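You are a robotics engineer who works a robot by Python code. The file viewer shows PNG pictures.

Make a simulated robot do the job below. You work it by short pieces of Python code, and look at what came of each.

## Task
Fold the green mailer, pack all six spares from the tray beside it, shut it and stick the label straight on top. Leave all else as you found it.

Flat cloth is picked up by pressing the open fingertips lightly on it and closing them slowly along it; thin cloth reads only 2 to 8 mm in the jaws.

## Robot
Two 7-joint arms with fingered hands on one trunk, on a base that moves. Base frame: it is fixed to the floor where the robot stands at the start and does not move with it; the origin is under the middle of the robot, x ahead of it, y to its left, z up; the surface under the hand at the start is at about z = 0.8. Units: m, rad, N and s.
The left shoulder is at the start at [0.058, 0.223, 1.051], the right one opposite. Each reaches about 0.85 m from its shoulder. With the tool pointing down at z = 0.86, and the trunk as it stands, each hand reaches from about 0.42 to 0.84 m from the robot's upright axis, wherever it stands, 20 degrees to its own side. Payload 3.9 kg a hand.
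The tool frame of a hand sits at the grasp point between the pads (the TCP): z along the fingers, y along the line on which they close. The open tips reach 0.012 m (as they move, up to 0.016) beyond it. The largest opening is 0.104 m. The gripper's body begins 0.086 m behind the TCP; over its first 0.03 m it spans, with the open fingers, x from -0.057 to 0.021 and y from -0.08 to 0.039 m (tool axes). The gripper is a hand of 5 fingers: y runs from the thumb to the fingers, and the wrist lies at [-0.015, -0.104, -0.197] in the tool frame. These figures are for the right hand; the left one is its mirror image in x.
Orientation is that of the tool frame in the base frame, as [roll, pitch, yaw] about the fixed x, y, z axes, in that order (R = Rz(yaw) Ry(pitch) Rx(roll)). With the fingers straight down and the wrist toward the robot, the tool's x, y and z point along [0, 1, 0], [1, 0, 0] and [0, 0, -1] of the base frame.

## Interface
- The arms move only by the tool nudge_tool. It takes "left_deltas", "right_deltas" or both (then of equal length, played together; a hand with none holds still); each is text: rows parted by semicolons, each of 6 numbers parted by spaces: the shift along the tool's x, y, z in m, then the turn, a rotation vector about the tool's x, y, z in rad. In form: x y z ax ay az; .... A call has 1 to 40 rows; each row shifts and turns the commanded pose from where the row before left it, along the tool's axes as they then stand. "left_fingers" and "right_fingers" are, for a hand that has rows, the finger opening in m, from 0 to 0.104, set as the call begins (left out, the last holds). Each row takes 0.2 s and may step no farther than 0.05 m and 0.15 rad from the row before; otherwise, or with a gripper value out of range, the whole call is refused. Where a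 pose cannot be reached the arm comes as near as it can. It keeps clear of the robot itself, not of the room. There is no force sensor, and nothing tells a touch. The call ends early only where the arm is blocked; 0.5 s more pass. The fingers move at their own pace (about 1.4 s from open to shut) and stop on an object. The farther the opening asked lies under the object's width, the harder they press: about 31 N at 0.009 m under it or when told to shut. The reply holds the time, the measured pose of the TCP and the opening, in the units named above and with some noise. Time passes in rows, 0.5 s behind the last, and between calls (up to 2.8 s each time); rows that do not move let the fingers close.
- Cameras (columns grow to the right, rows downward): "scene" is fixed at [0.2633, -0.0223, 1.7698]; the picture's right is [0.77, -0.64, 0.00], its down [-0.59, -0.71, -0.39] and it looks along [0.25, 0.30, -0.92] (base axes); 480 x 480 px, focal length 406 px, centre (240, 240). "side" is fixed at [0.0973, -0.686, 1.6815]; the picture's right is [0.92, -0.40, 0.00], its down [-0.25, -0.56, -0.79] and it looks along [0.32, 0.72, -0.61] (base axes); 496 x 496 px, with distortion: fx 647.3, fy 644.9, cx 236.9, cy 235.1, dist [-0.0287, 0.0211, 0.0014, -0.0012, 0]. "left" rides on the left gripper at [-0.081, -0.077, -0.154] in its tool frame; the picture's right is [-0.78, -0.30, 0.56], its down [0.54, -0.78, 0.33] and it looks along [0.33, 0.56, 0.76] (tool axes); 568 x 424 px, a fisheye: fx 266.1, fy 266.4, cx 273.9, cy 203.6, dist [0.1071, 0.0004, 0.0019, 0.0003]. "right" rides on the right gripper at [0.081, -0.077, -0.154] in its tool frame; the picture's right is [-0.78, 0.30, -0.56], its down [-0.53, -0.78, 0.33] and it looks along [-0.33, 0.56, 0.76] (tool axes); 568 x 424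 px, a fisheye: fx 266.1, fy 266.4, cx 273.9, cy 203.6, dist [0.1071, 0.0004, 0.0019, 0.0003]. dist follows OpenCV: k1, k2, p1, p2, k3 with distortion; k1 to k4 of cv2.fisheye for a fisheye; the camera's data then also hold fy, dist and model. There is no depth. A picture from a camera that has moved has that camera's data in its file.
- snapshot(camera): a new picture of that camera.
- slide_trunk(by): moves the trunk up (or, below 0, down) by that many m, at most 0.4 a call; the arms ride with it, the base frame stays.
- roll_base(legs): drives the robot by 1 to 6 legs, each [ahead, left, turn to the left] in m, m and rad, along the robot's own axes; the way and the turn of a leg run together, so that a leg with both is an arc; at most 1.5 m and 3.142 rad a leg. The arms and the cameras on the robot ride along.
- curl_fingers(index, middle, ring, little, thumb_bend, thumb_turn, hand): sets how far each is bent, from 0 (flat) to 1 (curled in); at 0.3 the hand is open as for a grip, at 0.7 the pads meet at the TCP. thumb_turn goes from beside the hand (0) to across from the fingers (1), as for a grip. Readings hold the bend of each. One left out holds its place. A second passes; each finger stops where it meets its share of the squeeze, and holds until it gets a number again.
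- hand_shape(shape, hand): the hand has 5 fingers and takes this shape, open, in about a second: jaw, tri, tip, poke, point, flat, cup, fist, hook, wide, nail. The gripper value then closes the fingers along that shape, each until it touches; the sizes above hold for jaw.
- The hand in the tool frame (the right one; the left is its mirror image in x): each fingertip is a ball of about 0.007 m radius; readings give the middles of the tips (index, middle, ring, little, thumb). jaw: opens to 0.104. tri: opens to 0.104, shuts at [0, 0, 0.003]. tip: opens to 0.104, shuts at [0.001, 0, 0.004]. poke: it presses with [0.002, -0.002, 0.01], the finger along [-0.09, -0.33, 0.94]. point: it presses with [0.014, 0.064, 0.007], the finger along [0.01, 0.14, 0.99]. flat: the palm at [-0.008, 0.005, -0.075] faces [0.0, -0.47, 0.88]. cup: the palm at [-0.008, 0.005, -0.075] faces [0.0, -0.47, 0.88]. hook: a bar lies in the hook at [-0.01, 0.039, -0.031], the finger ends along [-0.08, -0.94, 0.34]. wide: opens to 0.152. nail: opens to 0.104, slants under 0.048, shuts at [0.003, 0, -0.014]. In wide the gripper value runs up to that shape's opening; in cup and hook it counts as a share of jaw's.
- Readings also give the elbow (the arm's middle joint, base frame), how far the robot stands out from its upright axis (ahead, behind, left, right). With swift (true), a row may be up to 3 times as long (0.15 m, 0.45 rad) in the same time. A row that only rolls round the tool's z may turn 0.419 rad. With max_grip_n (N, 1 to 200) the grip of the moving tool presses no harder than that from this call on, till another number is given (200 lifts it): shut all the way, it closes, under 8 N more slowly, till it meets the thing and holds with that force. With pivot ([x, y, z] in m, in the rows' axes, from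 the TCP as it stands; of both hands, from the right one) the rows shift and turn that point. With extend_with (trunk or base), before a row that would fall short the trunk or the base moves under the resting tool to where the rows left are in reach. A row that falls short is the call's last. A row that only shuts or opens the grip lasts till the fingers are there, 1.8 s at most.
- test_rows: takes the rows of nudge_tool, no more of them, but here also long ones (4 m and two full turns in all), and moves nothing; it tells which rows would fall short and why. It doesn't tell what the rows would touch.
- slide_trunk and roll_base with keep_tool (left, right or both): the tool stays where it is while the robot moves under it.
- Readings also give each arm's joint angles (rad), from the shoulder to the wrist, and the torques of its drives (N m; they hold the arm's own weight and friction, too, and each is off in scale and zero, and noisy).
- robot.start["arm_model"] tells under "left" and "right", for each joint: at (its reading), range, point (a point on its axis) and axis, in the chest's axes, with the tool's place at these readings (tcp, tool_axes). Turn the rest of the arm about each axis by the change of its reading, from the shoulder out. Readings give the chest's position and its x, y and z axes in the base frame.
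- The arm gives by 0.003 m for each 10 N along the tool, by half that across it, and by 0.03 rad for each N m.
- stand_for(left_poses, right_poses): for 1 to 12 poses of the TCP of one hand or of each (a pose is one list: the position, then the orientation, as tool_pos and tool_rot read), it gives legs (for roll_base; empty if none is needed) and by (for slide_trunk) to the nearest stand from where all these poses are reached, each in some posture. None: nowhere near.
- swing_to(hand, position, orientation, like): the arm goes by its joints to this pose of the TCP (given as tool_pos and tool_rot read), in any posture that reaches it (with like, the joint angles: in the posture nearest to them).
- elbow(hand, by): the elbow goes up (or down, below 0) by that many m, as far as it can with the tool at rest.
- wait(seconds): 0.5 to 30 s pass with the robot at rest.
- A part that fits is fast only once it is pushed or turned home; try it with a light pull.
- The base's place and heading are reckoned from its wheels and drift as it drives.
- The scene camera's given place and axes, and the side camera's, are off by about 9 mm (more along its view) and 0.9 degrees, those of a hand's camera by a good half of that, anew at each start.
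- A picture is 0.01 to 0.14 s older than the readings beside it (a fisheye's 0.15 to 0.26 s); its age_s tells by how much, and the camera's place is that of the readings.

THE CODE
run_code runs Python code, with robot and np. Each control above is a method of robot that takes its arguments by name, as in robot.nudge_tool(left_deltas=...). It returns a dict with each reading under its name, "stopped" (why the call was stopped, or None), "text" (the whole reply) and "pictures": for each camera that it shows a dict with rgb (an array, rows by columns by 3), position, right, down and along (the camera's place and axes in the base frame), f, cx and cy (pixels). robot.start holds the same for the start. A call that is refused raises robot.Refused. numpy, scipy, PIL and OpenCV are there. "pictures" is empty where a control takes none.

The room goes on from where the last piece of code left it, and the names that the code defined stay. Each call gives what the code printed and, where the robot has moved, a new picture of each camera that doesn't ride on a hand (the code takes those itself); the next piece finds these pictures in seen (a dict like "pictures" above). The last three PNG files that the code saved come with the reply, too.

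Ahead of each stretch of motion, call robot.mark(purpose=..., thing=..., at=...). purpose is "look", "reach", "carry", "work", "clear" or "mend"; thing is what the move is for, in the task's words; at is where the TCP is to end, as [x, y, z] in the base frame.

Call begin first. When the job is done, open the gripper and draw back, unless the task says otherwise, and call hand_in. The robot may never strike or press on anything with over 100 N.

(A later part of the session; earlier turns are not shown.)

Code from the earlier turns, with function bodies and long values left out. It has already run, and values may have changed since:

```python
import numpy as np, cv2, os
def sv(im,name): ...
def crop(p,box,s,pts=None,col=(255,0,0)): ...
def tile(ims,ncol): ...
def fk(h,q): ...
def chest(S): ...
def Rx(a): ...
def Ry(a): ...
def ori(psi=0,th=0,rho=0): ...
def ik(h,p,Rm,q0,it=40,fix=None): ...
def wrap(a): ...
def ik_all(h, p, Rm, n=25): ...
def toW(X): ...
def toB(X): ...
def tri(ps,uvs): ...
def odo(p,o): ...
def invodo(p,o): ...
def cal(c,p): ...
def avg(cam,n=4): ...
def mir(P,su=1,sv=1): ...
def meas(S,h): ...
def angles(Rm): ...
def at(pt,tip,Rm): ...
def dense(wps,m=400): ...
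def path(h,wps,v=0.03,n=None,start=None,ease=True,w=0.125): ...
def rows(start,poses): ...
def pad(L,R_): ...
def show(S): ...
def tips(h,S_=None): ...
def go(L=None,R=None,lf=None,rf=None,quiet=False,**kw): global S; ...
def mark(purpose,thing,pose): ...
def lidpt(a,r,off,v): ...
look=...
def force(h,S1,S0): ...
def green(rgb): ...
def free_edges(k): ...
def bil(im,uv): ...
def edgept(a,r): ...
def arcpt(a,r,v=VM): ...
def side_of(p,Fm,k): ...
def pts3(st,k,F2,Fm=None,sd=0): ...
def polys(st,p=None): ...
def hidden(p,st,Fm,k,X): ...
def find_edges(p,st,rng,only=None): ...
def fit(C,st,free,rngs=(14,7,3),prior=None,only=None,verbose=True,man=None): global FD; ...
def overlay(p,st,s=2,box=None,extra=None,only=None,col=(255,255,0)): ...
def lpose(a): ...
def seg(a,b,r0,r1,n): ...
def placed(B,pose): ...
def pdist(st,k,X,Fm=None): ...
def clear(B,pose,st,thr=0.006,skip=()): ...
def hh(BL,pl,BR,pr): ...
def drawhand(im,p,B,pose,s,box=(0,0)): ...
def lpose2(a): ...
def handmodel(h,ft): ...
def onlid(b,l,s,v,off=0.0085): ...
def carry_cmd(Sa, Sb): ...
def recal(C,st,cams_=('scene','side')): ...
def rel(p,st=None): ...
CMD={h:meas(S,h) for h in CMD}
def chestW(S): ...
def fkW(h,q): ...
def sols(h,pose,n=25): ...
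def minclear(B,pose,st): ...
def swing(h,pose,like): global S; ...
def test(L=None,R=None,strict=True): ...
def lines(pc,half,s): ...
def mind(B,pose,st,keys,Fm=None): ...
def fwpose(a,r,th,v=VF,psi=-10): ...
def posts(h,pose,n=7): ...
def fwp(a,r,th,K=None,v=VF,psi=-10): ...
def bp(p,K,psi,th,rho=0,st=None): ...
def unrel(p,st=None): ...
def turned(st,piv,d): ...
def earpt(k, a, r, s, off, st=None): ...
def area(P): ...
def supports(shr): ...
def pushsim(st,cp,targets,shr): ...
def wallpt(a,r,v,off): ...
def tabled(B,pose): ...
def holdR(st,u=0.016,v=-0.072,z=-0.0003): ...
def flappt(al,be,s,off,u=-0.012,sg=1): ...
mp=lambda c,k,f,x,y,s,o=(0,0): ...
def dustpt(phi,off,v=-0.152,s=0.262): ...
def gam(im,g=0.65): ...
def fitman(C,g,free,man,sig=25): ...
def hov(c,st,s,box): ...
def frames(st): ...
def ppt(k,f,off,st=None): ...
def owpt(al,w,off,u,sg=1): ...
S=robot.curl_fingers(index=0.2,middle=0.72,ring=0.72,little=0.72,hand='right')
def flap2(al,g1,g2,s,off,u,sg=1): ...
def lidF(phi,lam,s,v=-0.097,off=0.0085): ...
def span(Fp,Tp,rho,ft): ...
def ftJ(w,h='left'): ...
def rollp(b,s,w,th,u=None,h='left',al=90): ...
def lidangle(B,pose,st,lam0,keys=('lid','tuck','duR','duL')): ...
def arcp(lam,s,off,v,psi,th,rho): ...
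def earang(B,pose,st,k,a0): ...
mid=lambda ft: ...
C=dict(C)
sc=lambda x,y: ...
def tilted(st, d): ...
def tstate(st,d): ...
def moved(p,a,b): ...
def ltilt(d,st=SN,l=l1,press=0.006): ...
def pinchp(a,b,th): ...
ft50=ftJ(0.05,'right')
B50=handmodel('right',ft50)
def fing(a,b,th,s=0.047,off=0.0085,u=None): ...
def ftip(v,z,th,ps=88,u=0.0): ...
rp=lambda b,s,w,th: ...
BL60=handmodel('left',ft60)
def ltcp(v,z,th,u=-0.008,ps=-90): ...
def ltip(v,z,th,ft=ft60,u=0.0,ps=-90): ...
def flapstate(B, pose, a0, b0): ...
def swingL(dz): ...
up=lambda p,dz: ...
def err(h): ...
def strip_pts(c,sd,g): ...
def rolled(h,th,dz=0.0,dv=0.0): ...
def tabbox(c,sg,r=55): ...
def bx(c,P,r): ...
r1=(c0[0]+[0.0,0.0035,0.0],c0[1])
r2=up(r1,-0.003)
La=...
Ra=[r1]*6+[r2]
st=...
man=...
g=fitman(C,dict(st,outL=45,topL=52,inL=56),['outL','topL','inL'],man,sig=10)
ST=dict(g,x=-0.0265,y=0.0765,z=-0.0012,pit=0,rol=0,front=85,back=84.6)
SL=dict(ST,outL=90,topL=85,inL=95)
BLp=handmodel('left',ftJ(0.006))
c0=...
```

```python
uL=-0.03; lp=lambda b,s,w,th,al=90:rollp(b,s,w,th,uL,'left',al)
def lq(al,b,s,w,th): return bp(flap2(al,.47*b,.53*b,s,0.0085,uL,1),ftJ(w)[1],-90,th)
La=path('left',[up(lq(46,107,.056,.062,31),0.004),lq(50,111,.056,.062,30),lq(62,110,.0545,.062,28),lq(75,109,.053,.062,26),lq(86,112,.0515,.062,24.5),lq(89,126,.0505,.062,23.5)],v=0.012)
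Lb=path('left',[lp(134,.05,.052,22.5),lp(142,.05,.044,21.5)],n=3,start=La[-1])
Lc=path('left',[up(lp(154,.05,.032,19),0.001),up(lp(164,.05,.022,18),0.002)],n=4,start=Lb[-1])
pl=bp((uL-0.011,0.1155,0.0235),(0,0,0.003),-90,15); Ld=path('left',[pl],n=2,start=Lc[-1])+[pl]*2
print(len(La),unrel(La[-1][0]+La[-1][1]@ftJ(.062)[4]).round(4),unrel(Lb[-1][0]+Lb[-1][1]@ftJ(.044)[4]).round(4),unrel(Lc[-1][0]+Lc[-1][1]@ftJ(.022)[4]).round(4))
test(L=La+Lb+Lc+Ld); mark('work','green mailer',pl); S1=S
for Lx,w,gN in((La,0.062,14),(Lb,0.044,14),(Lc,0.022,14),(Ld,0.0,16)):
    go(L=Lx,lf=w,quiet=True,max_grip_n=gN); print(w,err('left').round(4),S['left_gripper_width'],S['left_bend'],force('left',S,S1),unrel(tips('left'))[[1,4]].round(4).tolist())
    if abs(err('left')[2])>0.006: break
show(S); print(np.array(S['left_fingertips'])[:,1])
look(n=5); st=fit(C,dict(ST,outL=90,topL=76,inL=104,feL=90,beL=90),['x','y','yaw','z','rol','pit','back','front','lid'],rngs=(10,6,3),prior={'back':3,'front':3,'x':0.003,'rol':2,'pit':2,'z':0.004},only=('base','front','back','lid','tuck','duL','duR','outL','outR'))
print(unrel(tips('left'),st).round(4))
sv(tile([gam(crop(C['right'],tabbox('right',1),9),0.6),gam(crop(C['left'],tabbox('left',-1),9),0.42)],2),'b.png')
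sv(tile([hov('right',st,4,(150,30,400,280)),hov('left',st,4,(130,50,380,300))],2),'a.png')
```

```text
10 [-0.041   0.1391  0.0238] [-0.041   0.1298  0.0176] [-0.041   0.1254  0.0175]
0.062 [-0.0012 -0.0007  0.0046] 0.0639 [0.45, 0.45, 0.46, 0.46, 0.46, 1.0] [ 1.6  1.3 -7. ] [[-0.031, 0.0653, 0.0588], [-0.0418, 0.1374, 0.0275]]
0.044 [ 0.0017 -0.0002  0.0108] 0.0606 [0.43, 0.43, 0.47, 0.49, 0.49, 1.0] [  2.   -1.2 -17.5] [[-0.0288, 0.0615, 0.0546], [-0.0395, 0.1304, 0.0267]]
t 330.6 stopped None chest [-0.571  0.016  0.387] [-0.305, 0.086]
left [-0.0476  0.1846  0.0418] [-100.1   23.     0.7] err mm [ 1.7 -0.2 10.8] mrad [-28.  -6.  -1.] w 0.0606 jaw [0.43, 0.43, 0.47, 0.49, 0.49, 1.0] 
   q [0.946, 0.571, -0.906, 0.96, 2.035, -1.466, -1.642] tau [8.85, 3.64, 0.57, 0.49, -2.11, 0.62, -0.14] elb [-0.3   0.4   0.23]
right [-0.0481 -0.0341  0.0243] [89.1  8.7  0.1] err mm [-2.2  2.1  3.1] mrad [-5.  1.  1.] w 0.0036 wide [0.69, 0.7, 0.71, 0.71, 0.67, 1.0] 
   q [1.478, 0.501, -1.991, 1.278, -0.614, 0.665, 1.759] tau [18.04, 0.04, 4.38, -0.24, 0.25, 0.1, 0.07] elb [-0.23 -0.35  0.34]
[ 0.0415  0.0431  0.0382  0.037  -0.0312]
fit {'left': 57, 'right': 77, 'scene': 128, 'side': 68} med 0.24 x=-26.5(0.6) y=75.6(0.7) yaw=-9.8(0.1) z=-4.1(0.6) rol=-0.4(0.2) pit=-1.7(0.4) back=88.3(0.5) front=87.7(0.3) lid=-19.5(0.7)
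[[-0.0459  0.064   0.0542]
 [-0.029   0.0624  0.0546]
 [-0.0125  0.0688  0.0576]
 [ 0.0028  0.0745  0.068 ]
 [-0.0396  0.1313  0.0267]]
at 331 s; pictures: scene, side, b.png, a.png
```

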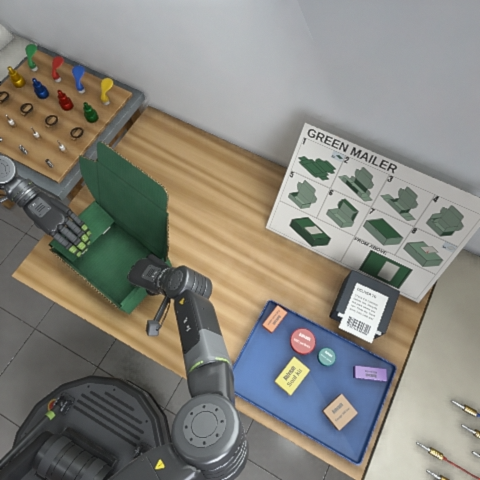

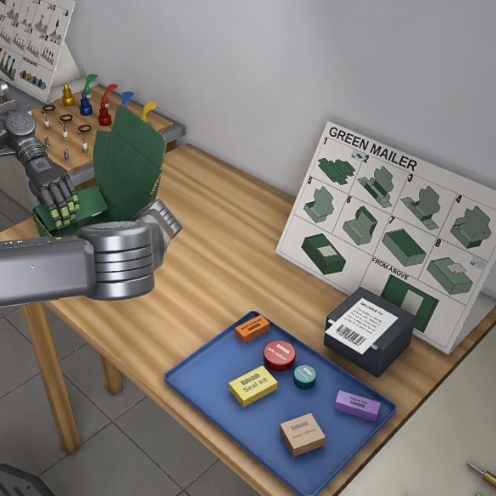

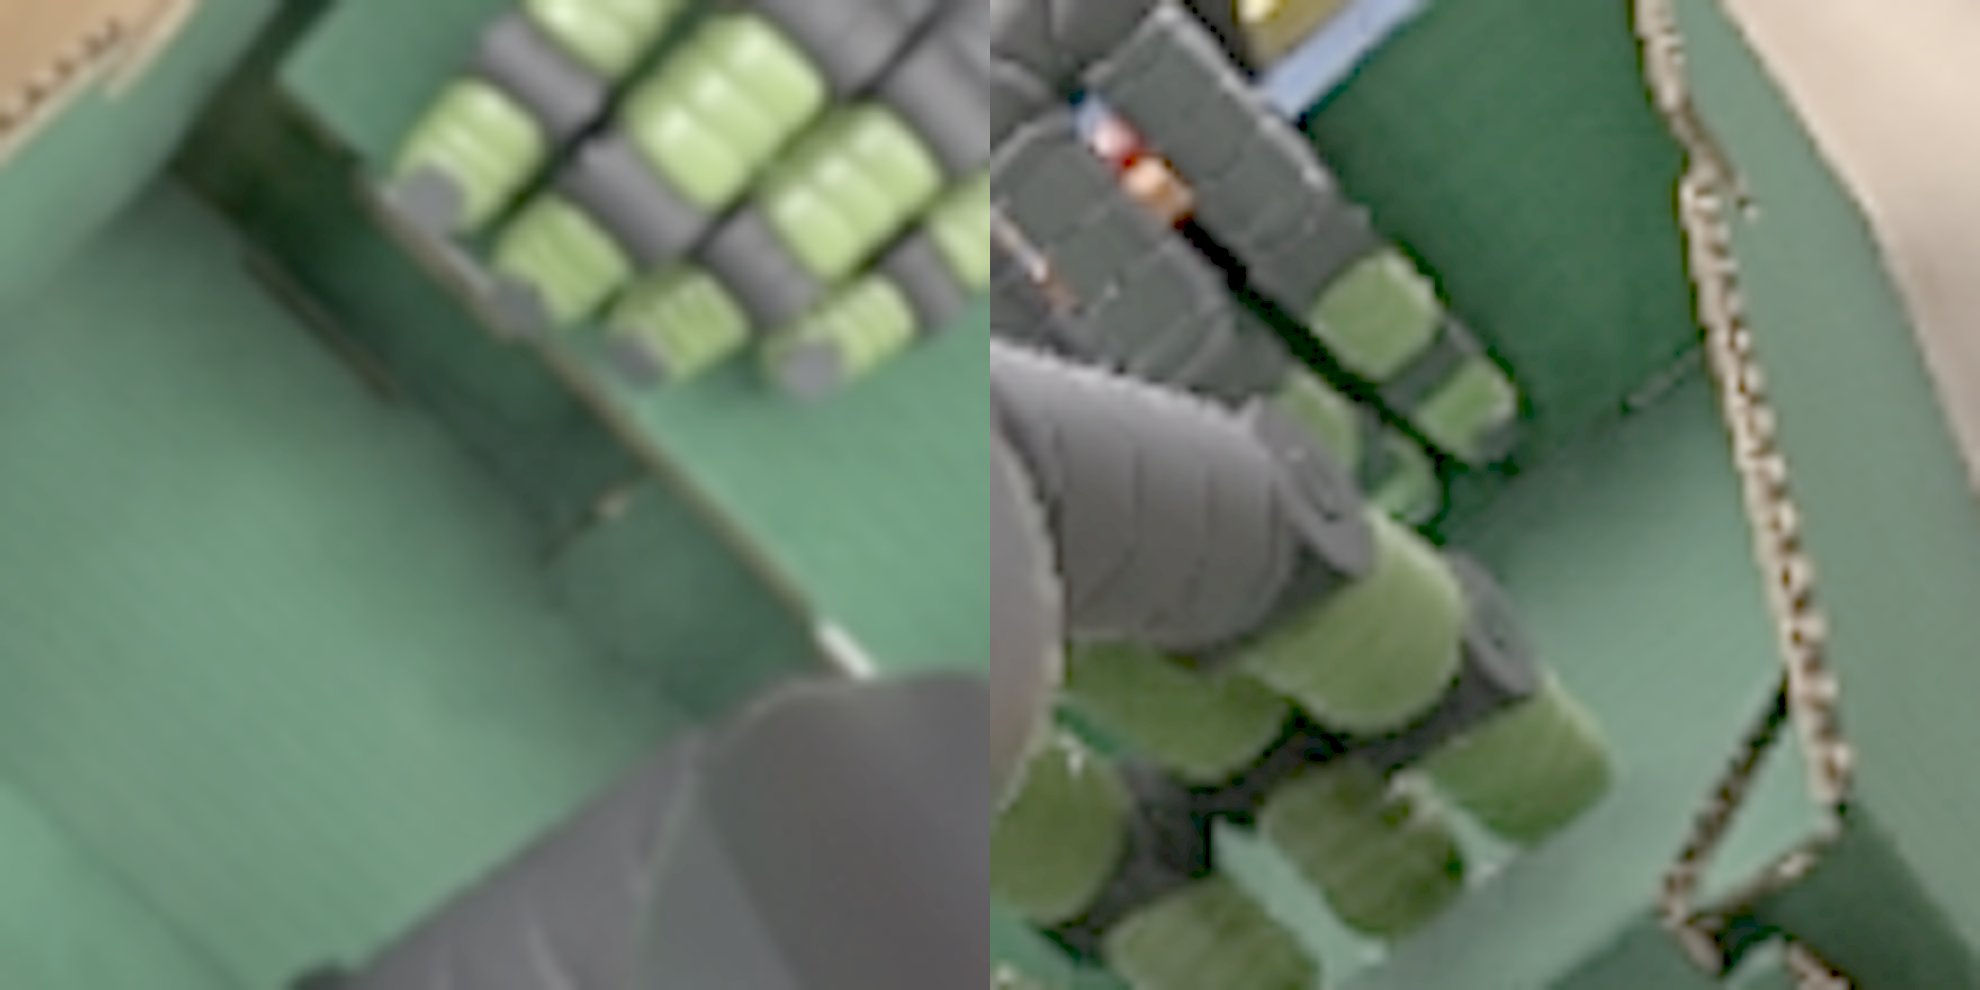

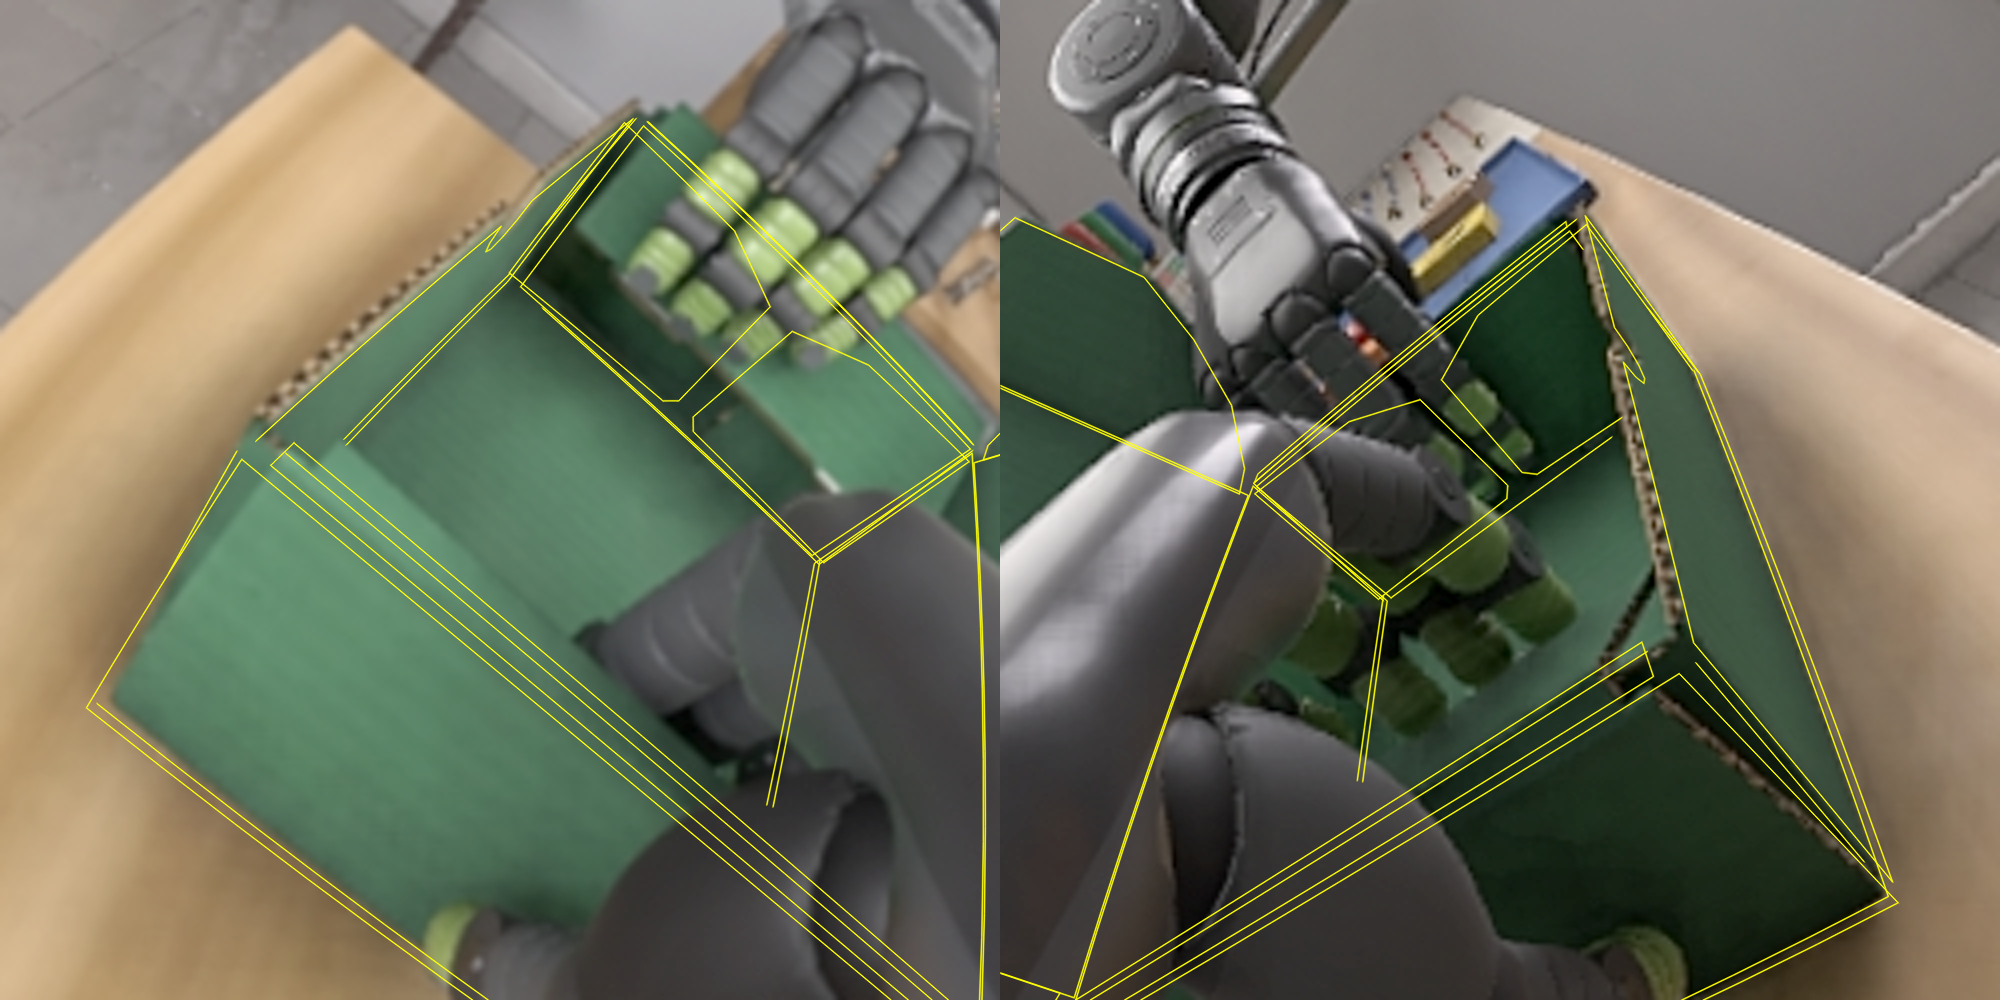

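```python
g0=dict(st,z=-0.0012,pit=0,rol=0,x=-0.0265,y=0.0765,outL=81,topL=60,inL=65)
g0=fit(C,g0,['x','y','yaw','back','front','lid'],rngs=(6,3),prior={'back':3,'front':3,'x':0.003},only=('base','front','back','lid','tuck','duL','duR','outR'))
man=[mp('left','outL',(-0.0775,0.19),655,695,4,(130,50)),mp('left','inL',(-0.074,0.1967),603,665,4,(130,50)),mp('right','inL',(-0.0705,0.266),575,232,4,(150,30)),mp('right','inL',(-0.074,0.1967),683,108,4,(150,30))]
g=fitman(C,g0,['outL','topL','inL'],man,sig=10)
print(unrel(tips('left'),g).round(4),unrel(CMD['left'][0]+CMD['left'][1]@np.array(S['left_fingertips'][1]),g).round(4))
for s in(.05,.055,.06,.065): print(s,flap2(g['outL'],g['topL'],g['inL'],s,0.0085,0,1).round(4))
sv(tile([hov('right',g,6,(250,40,410,200)),hov('left',g,6,(230,150,390,310))],2),'a.png')
```

```text
fit {'left': 44, 'right': 71, 'scene': 123, 'side': 63} med 0.27 x=-26.4(0.6) y=76.7(0.6) yaw=-9.9(0.1) back=90.2(0.6) front=86.5(0.4) lid=-19.8(0.7)
[1.3 0.7 1.8 2.5] {'outL': 83.332, 'topL': 54.303, 'inL': 66.464}
[[-0.0459  0.0628  0.0542]
 [-0.029   0.0612  0.0546]
 [-0.0125  0.0677  0.0576]
 [ 0.0028  0.0733  0.068 ]
 [-0.0397  0.1301  0.0267]] [-0.0305  0.0607  0.0426]
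0.05 [0.     0.0727 0.0629]
0.055 [0.     0.0682 0.0608]
0.06 [0.     0.0636 0.0588]
0.065 [0.     0.059  0.0567]
at 331 s; pictures: a.png
```

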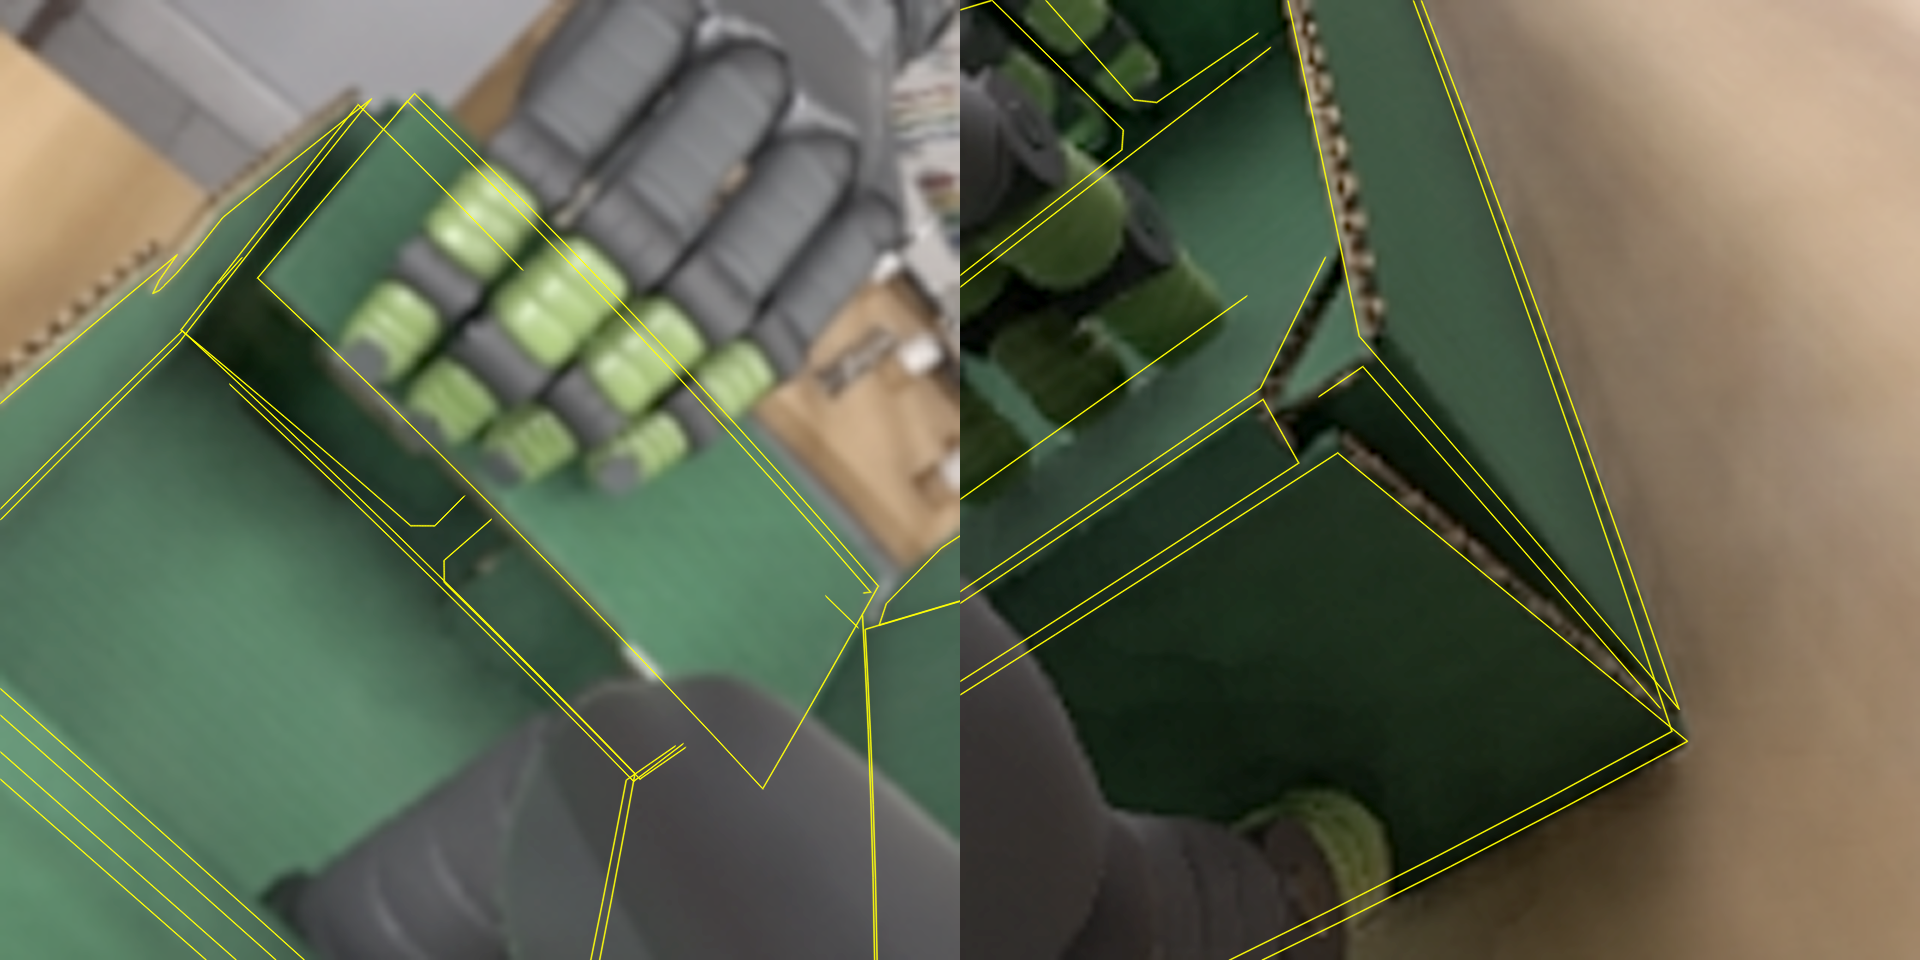

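```python
ST=dict(g,front=88,back=88.3)
p1=ltip(0.0612,0.0585,18,ftJ(0.058),uL); p2=ltip(0.0592,0.0605,12,ftJ(0.05),uL)
La=path('left',[p1],n=2); Lb=path('left',[p2],n=2,start=p1)+[p2]
print(unrel(p2[0]+p2[1]@ftJ(.05)[4]).round(4))
test(L=La+Lb); mark('mend','green mailer',p2)
go(L=La+Lb,lf=0.05,max_grip_n=14); print(force('left',S,S1),unrel(tips('left')).round(4))
look(n=5); g0=fit(C,dict(ST,outL=88),['x','y','yaw','back','front','lid'],rngs=(6,3),prior={'back':3,'front':3,'x':0.003},only=('base','front','back','lid','tuck','duL','duR','outR'))
g0.update(topL=60,inL=58)
sv(tile([hov('right',g0,6,(250,40,410,200)),hov('left',g0,6,(230,150,390,310))],2),'a.png')
```

```text
[-0.041   0.1231  0.0484]
t 332.2 stopped None chest [-0.571  0.016  0.389] [-0.305, 0.086]
left [-0.0509  0.1788  0.06  ] [-100.    12.     0.2] err mm [0.2 5.  2.2] mrad [ 0. -3. -1.] w 0.0477 jaw [0.51, 0.49, 0.49, 0.52, 0.53, 1.0] 
   q [1.018, 0.623, -1.005, 1.169, 1.911, -1.386, -1.429] tau [14.72, 0.7, 6.03, 4.68, 1.68, 0.47, 0.06] elb [-0.3   0.42  0.24]
right [-0.0484 -0.0362  0.0241] [89.   8.6  0.3] err mm [-2.4 -0.1  2.9] mrad [-6.  6. -1.] w 0.0045 wide [0.7, 0.71, 0.71, 0.71, 0.67, 1.0] 
   q [1.484, 0.506, -1.993, 1.286, -0.616, 0.663, 1.763] tau [18.59, -1.03, 5.3, 0.13, 0.46, -0.6, -0.01] elb [-0.24 -0.35  0.34]
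[ 1.  -5.9 -0.5] [[-0.0481  0.0644  0.0623]
 [-0.0312  0.0614  0.0632]
 [-0.0144  0.0633  0.0671]
 [ 0.0007  0.0664  0.0784]
 [-0.0416  0.1233  0.0514]]
fit {'left': 27, 'right': 60, 'scene': 101, 'side': 42} med 0.48 x=-27.2(0.6) y=73.6(0.8) yaw=-9.0(0.1) back=86.8(0.8) front=86.8(0.4) lid=-18.9(1.0)
at 332 s; pictures: scene, side, a.png
```

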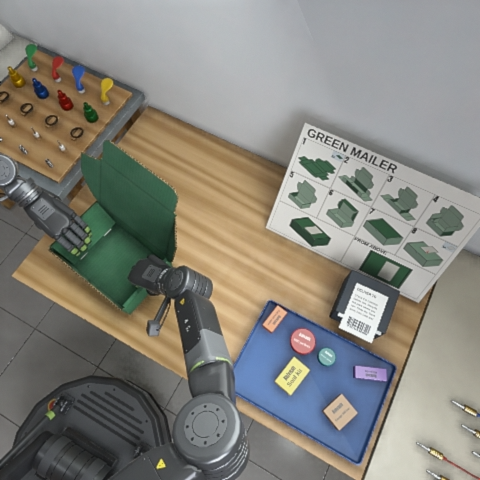

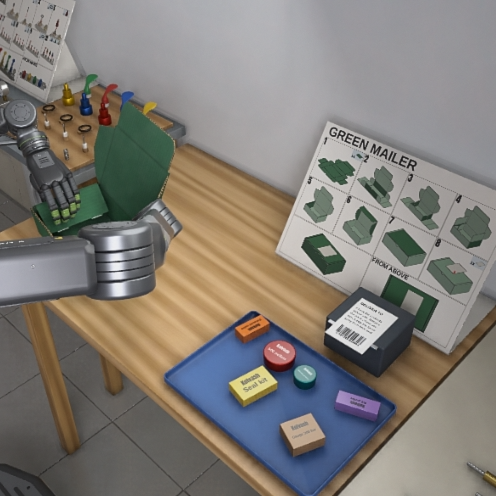

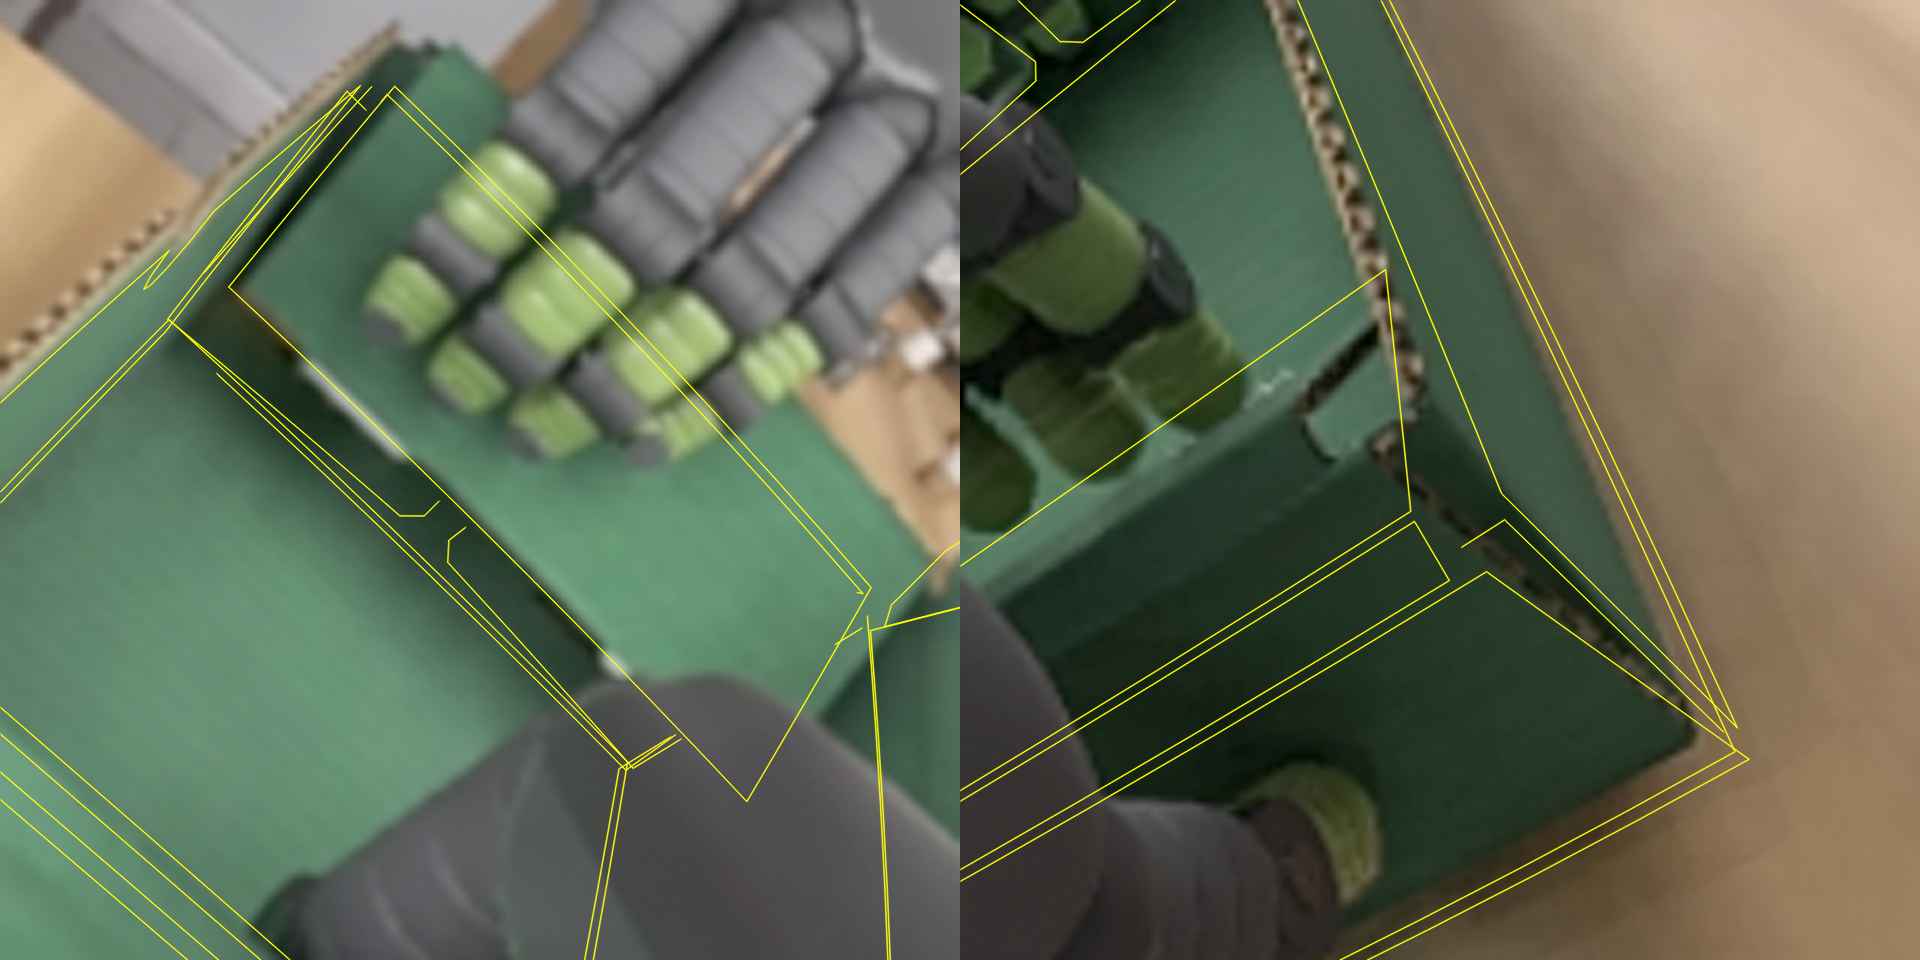

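```python
st=fit(C,dict(g0,rol=2.2,z=0.0035,outL=90),['x','y','yaw','z','rol','pit','back','front','lid'],rngs=(14,8,5,3),prior={'back':2,'front':2,'x':0.003,'rol':3,'pit':2,'z':0.006},only=('base','front','back','lid','tuck','duL','duR','outR'))
man=[mp('left','outL',(-0.0775,0.19),1372-960,450,6,(230,150)),mp('left','inL',(-0.074,0.1967),1298-960,410,6,(230,150)),mp('right','inL',(-0.0705,0.266),228,283,6,(250,40)),mp('right','inL',(-0.074,0.1967),452,44,6,(250,40))]
g=fitman(C,dict(st,topL=60,inL=62),['outL','topL','inL'],man,sig=10)
Fb=frames(g)['base']; print(((tips('left')-Fb[1])@Fb[0]).round(4))
for s in(.05,.055,.06): print(s,flap2(g['outL'],g['topL'],g['inL'],s,0.0085,0,1).round(4))
sv(tile([hov('right',g,6,(250,40,410,200)),hov('left',g,6,(230,150,390,310))],2),'a.png')
```

```text
fit {'left': 54, 'right': 73, 'scene': 125, 'side': 56} med 0.24 x=-25.9(0.7) y=75.0(0.7) yaw=-9.3(0.1) z=4.2(0.7) rol=3.8(0.2) pit=-2.0(0.4) back=86.9(0.5) front=87.4(0.3) lid=-20.4(0.8)
[6.7 8.1 0.3 6. ] {'outL': 92.018, 'topL': 45.358, 'inL': 72.896}
[[-0.0462  0.0703  0.0539]
 [-0.0294  0.0672  0.0544]
 [-0.0124  0.0691  0.0575]
 [ 0.0031  0.0727  0.0681]
 [-0.0395  0.1283  0.0388]]
0.05 [0.     0.0636 0.0581]
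0.055 [0.     0.0593 0.0556]
0.06 [0.     0.0549 0.0531]
at 332 s; pictures: a.png
```

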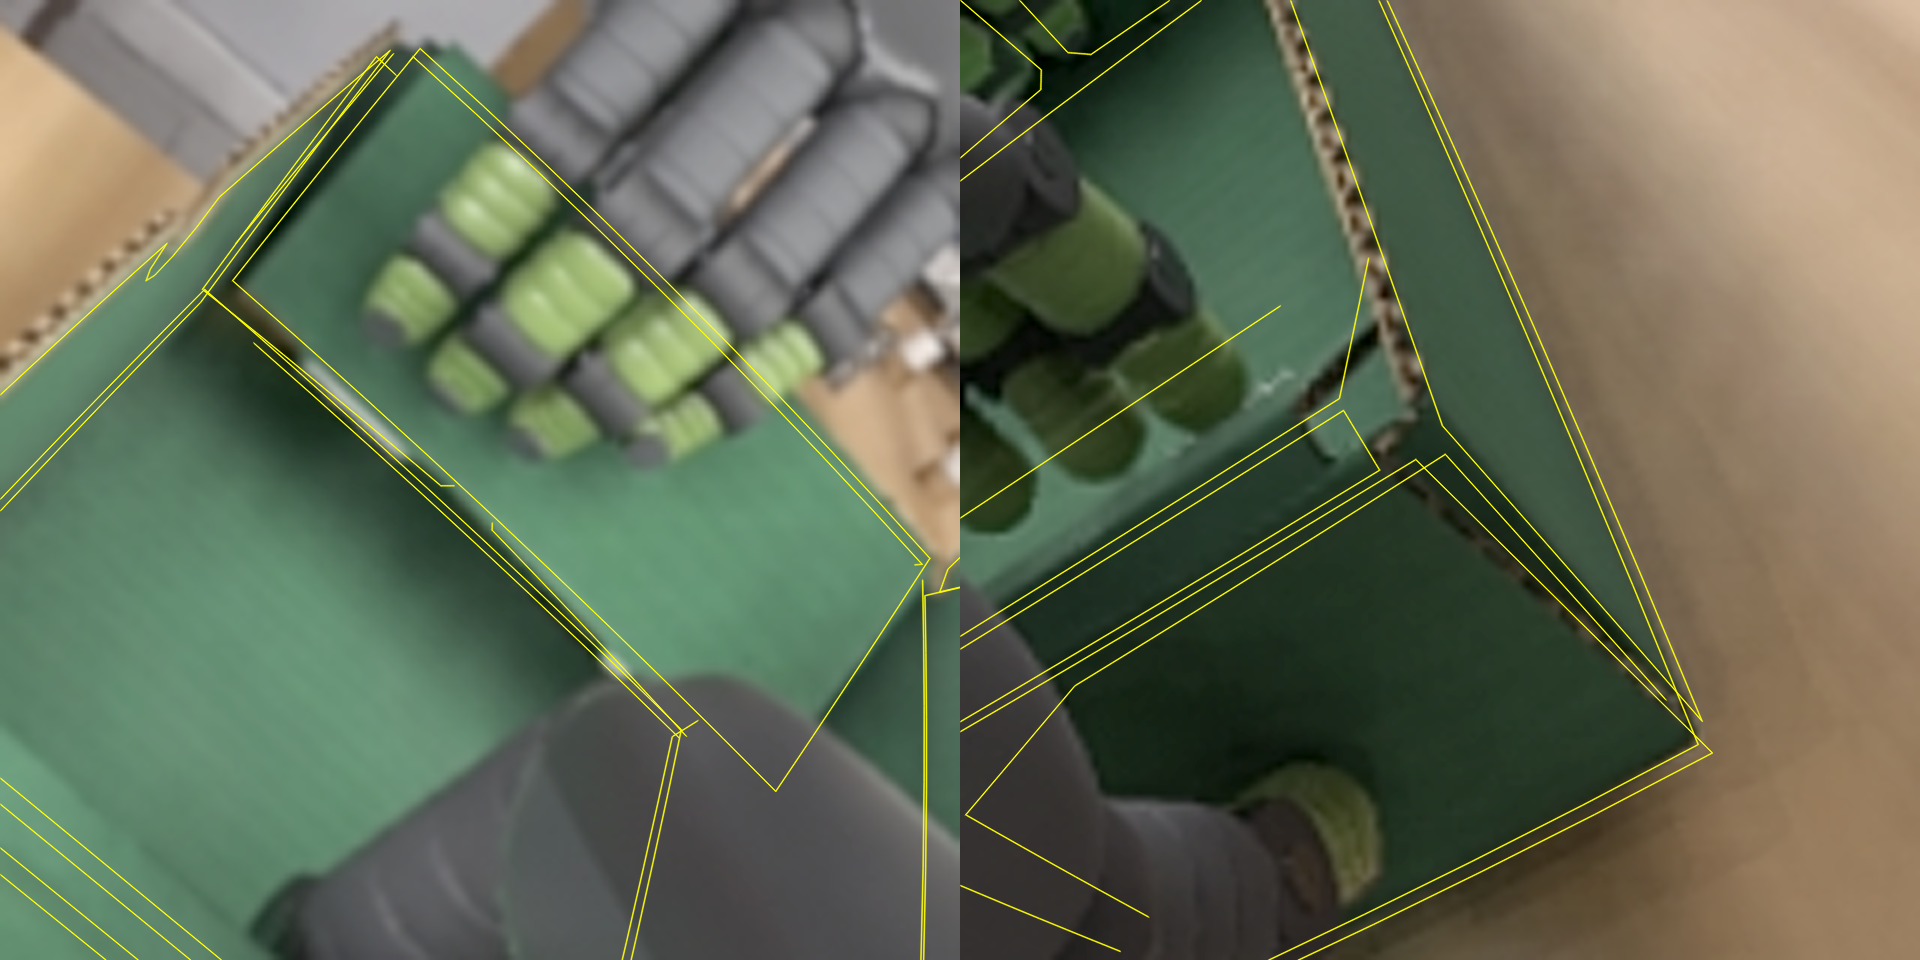

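```python
ST=dict(g,z=-0.0012,rol=0,pit=0,x=-0.0268,y=0.0755,yaw=-9.5,front=87,back=87)
p0=ltip(0.0665,0.0535,15,ftJ(0.048),uL)
La=path('left',[p0],n=3)
Lb=path('left',[lp(134,.05,.045,14.5),lp(143,.05,.039,14)],n=3,start=p0)
Lc=path('left',[up(lp(154,.05,.031,13),0.001),up(lp(164,.05,.022,12),0.002)],n=4,start=Lb[-1])
pl=bp((uL-0.011,0.1158,0.0235),(0,0,0.003),-90,11); Ld=path('left',[pl],n=2,start=Lc[-1])+[pl]*2
print([unrel(L_[-1][0]+L_[-1][1]@ftJ(w)[4]).round(4) for L_,w in((La,.048),(Lb,.039),(Lc,.022))])
test(L=La+Lb+Lc+Ld); mark('work','green mailer',pl)
for Lx,w,gN in((La,None,14),(Lb,0.039,14),(Lc,0.022,14),(Ld,0.0,16)):
    go(L=Lx,lf=w,quiet=True,max_grip_n=gN); print(w,err('left').round(4),S['left_gripper_width'],S['left_bend'],force('left',S,S1),unrel(tips('left'))[[1,4]].round(4).tolist())
    if abs(err('left')[2])>0.007: break
show(S); print(np.array(S['left_fingertips'])[:,1])
look(n=5); st=fit(C,dict(ST,outL=90,topL=76,inL=104,feL=90,beL=90),['x','y','yaw','z','rol','pit','back','front','lid'],rngs=(10,6,3),prior={'back':3,'front':3,'x':0.003,'rol':2,'pit':2,'z':0.004},only=('base','front','back','lid','tuck','duL','duR','outL','outR'))
print(unrel(tips('left'),st).round(4))
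sv(tile([gam(crop(C['right'],tabbox('right',1),9),0.6),gam(crop(C['left'],tabbox('left',-1),9),0.42)],2),'b.png')
sv(tile([hov('right',st,4,(150,30,400,280)),hov('left',st,4,(130,50,380,300))],2),'a.png')
```

```text
[array([-0.041 ,  0.1277,  0.0386]), array([-0.041 ,  0.1277,  0.0254]), array([-0.041 ,  0.1263,  0.0213])]
None [-0.001   0.0023  0.0006] 0.0479 [0.5, 0.49, 0.5, 0.53, 0.55, 1.0] [ 0.6 -1.2  0.1] [[-0.0319, 0.0649, 0.055], [-0.0422, 0.1282, 0.039]]
0.039 [0.0001 0.005  0.003 ] 0.0373 [0.56, 0.55, 0.53, 0.56, 0.58, 1.0] [ 1.  -5.5 -3.9] [[-0.0316, 0.0793, 0.0406], [-0.0429, 0.1252, 0.0307]]
0.022 [-0.0005  0.0066  0.0024] 0.0243 [0.65, 0.61, 0.58, 0.61, 0.64, 1.0] [-0.4 -8.3 -2.8] [[-0.0316, 0.0963, 0.0313], [-0.0427, 0.1246, 0.027]]
0.0 [-0.0022  0.0028  0.0023] 0.0177 [0.66, 0.65, 0.64, 0.65, 0.65, 1.0] [ 2.1 -3.1 -3.5] [[-0.0325, 0.1038, 0.0297], [-0.0441, 0.1236, 0.028]]
t 337.6 stopped None chest [-0.571  0.016  0.389] [-0.305, 0.086]
left [-0.0503  0.1999  0.0287] [-99.7  11.2   0.3] err mm [-2.2  2.8  2.3] mrad [-4. -4. -2.] w 0.0177 jaw [0.66, 0.65, 0.64, 0.65, 0.65, 1.0] 
   q [0.984, 0.614, -0.997, 1.075, 1.897, -1.395, -1.527] tau [14.55, 1.53, 5.15, 2.89, 0.86, 0.43, -0.11] elb [-0.3   0.42  0.24]
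right [-0.0472 -0.0363  0.0236] [88.9  8.5  0.2] err mm [-1.2 -0.1  2.4] mrad [-8.  3. -2.] w 0.0036 wide [0.7, 0.7, 0.71, 0.71, 0.67, 1.0] 
   q [1.484, 0.504, -1.995, 1.283, -0.616, 0.663, 1.763] tau [17.67, -1.97, 5.19, 0.49, 0.6, -0.19, 0.04] elb [-0.23 -0.35  0.35]
[ 0.0141  0.0149  0.017   0.017  -0.0048]
fit {'left': 47, 'right': 78, 'scene': 141, 'side': 68} med 0.23 x=-28.5(0.7) y=72.2(0.7) yaw=-8.1(0.1) z=-4.4(0.7) rol=-0.5(0.1) pit=-2.0(0.4) back=86.2(0.5) front=87.9(0.3) lid=-20.4(0.7)
[[-0.0461  0.1093  0.0296]
 [-0.0288  0.1081  0.0297]
 [-0.0131  0.1061  0.0327]
 [ 0.0017  0.1081  0.0449]
 [-0.04    0.1281  0.028 ]]
at 338 s; pictures: scene, side, b.png, a.png
```

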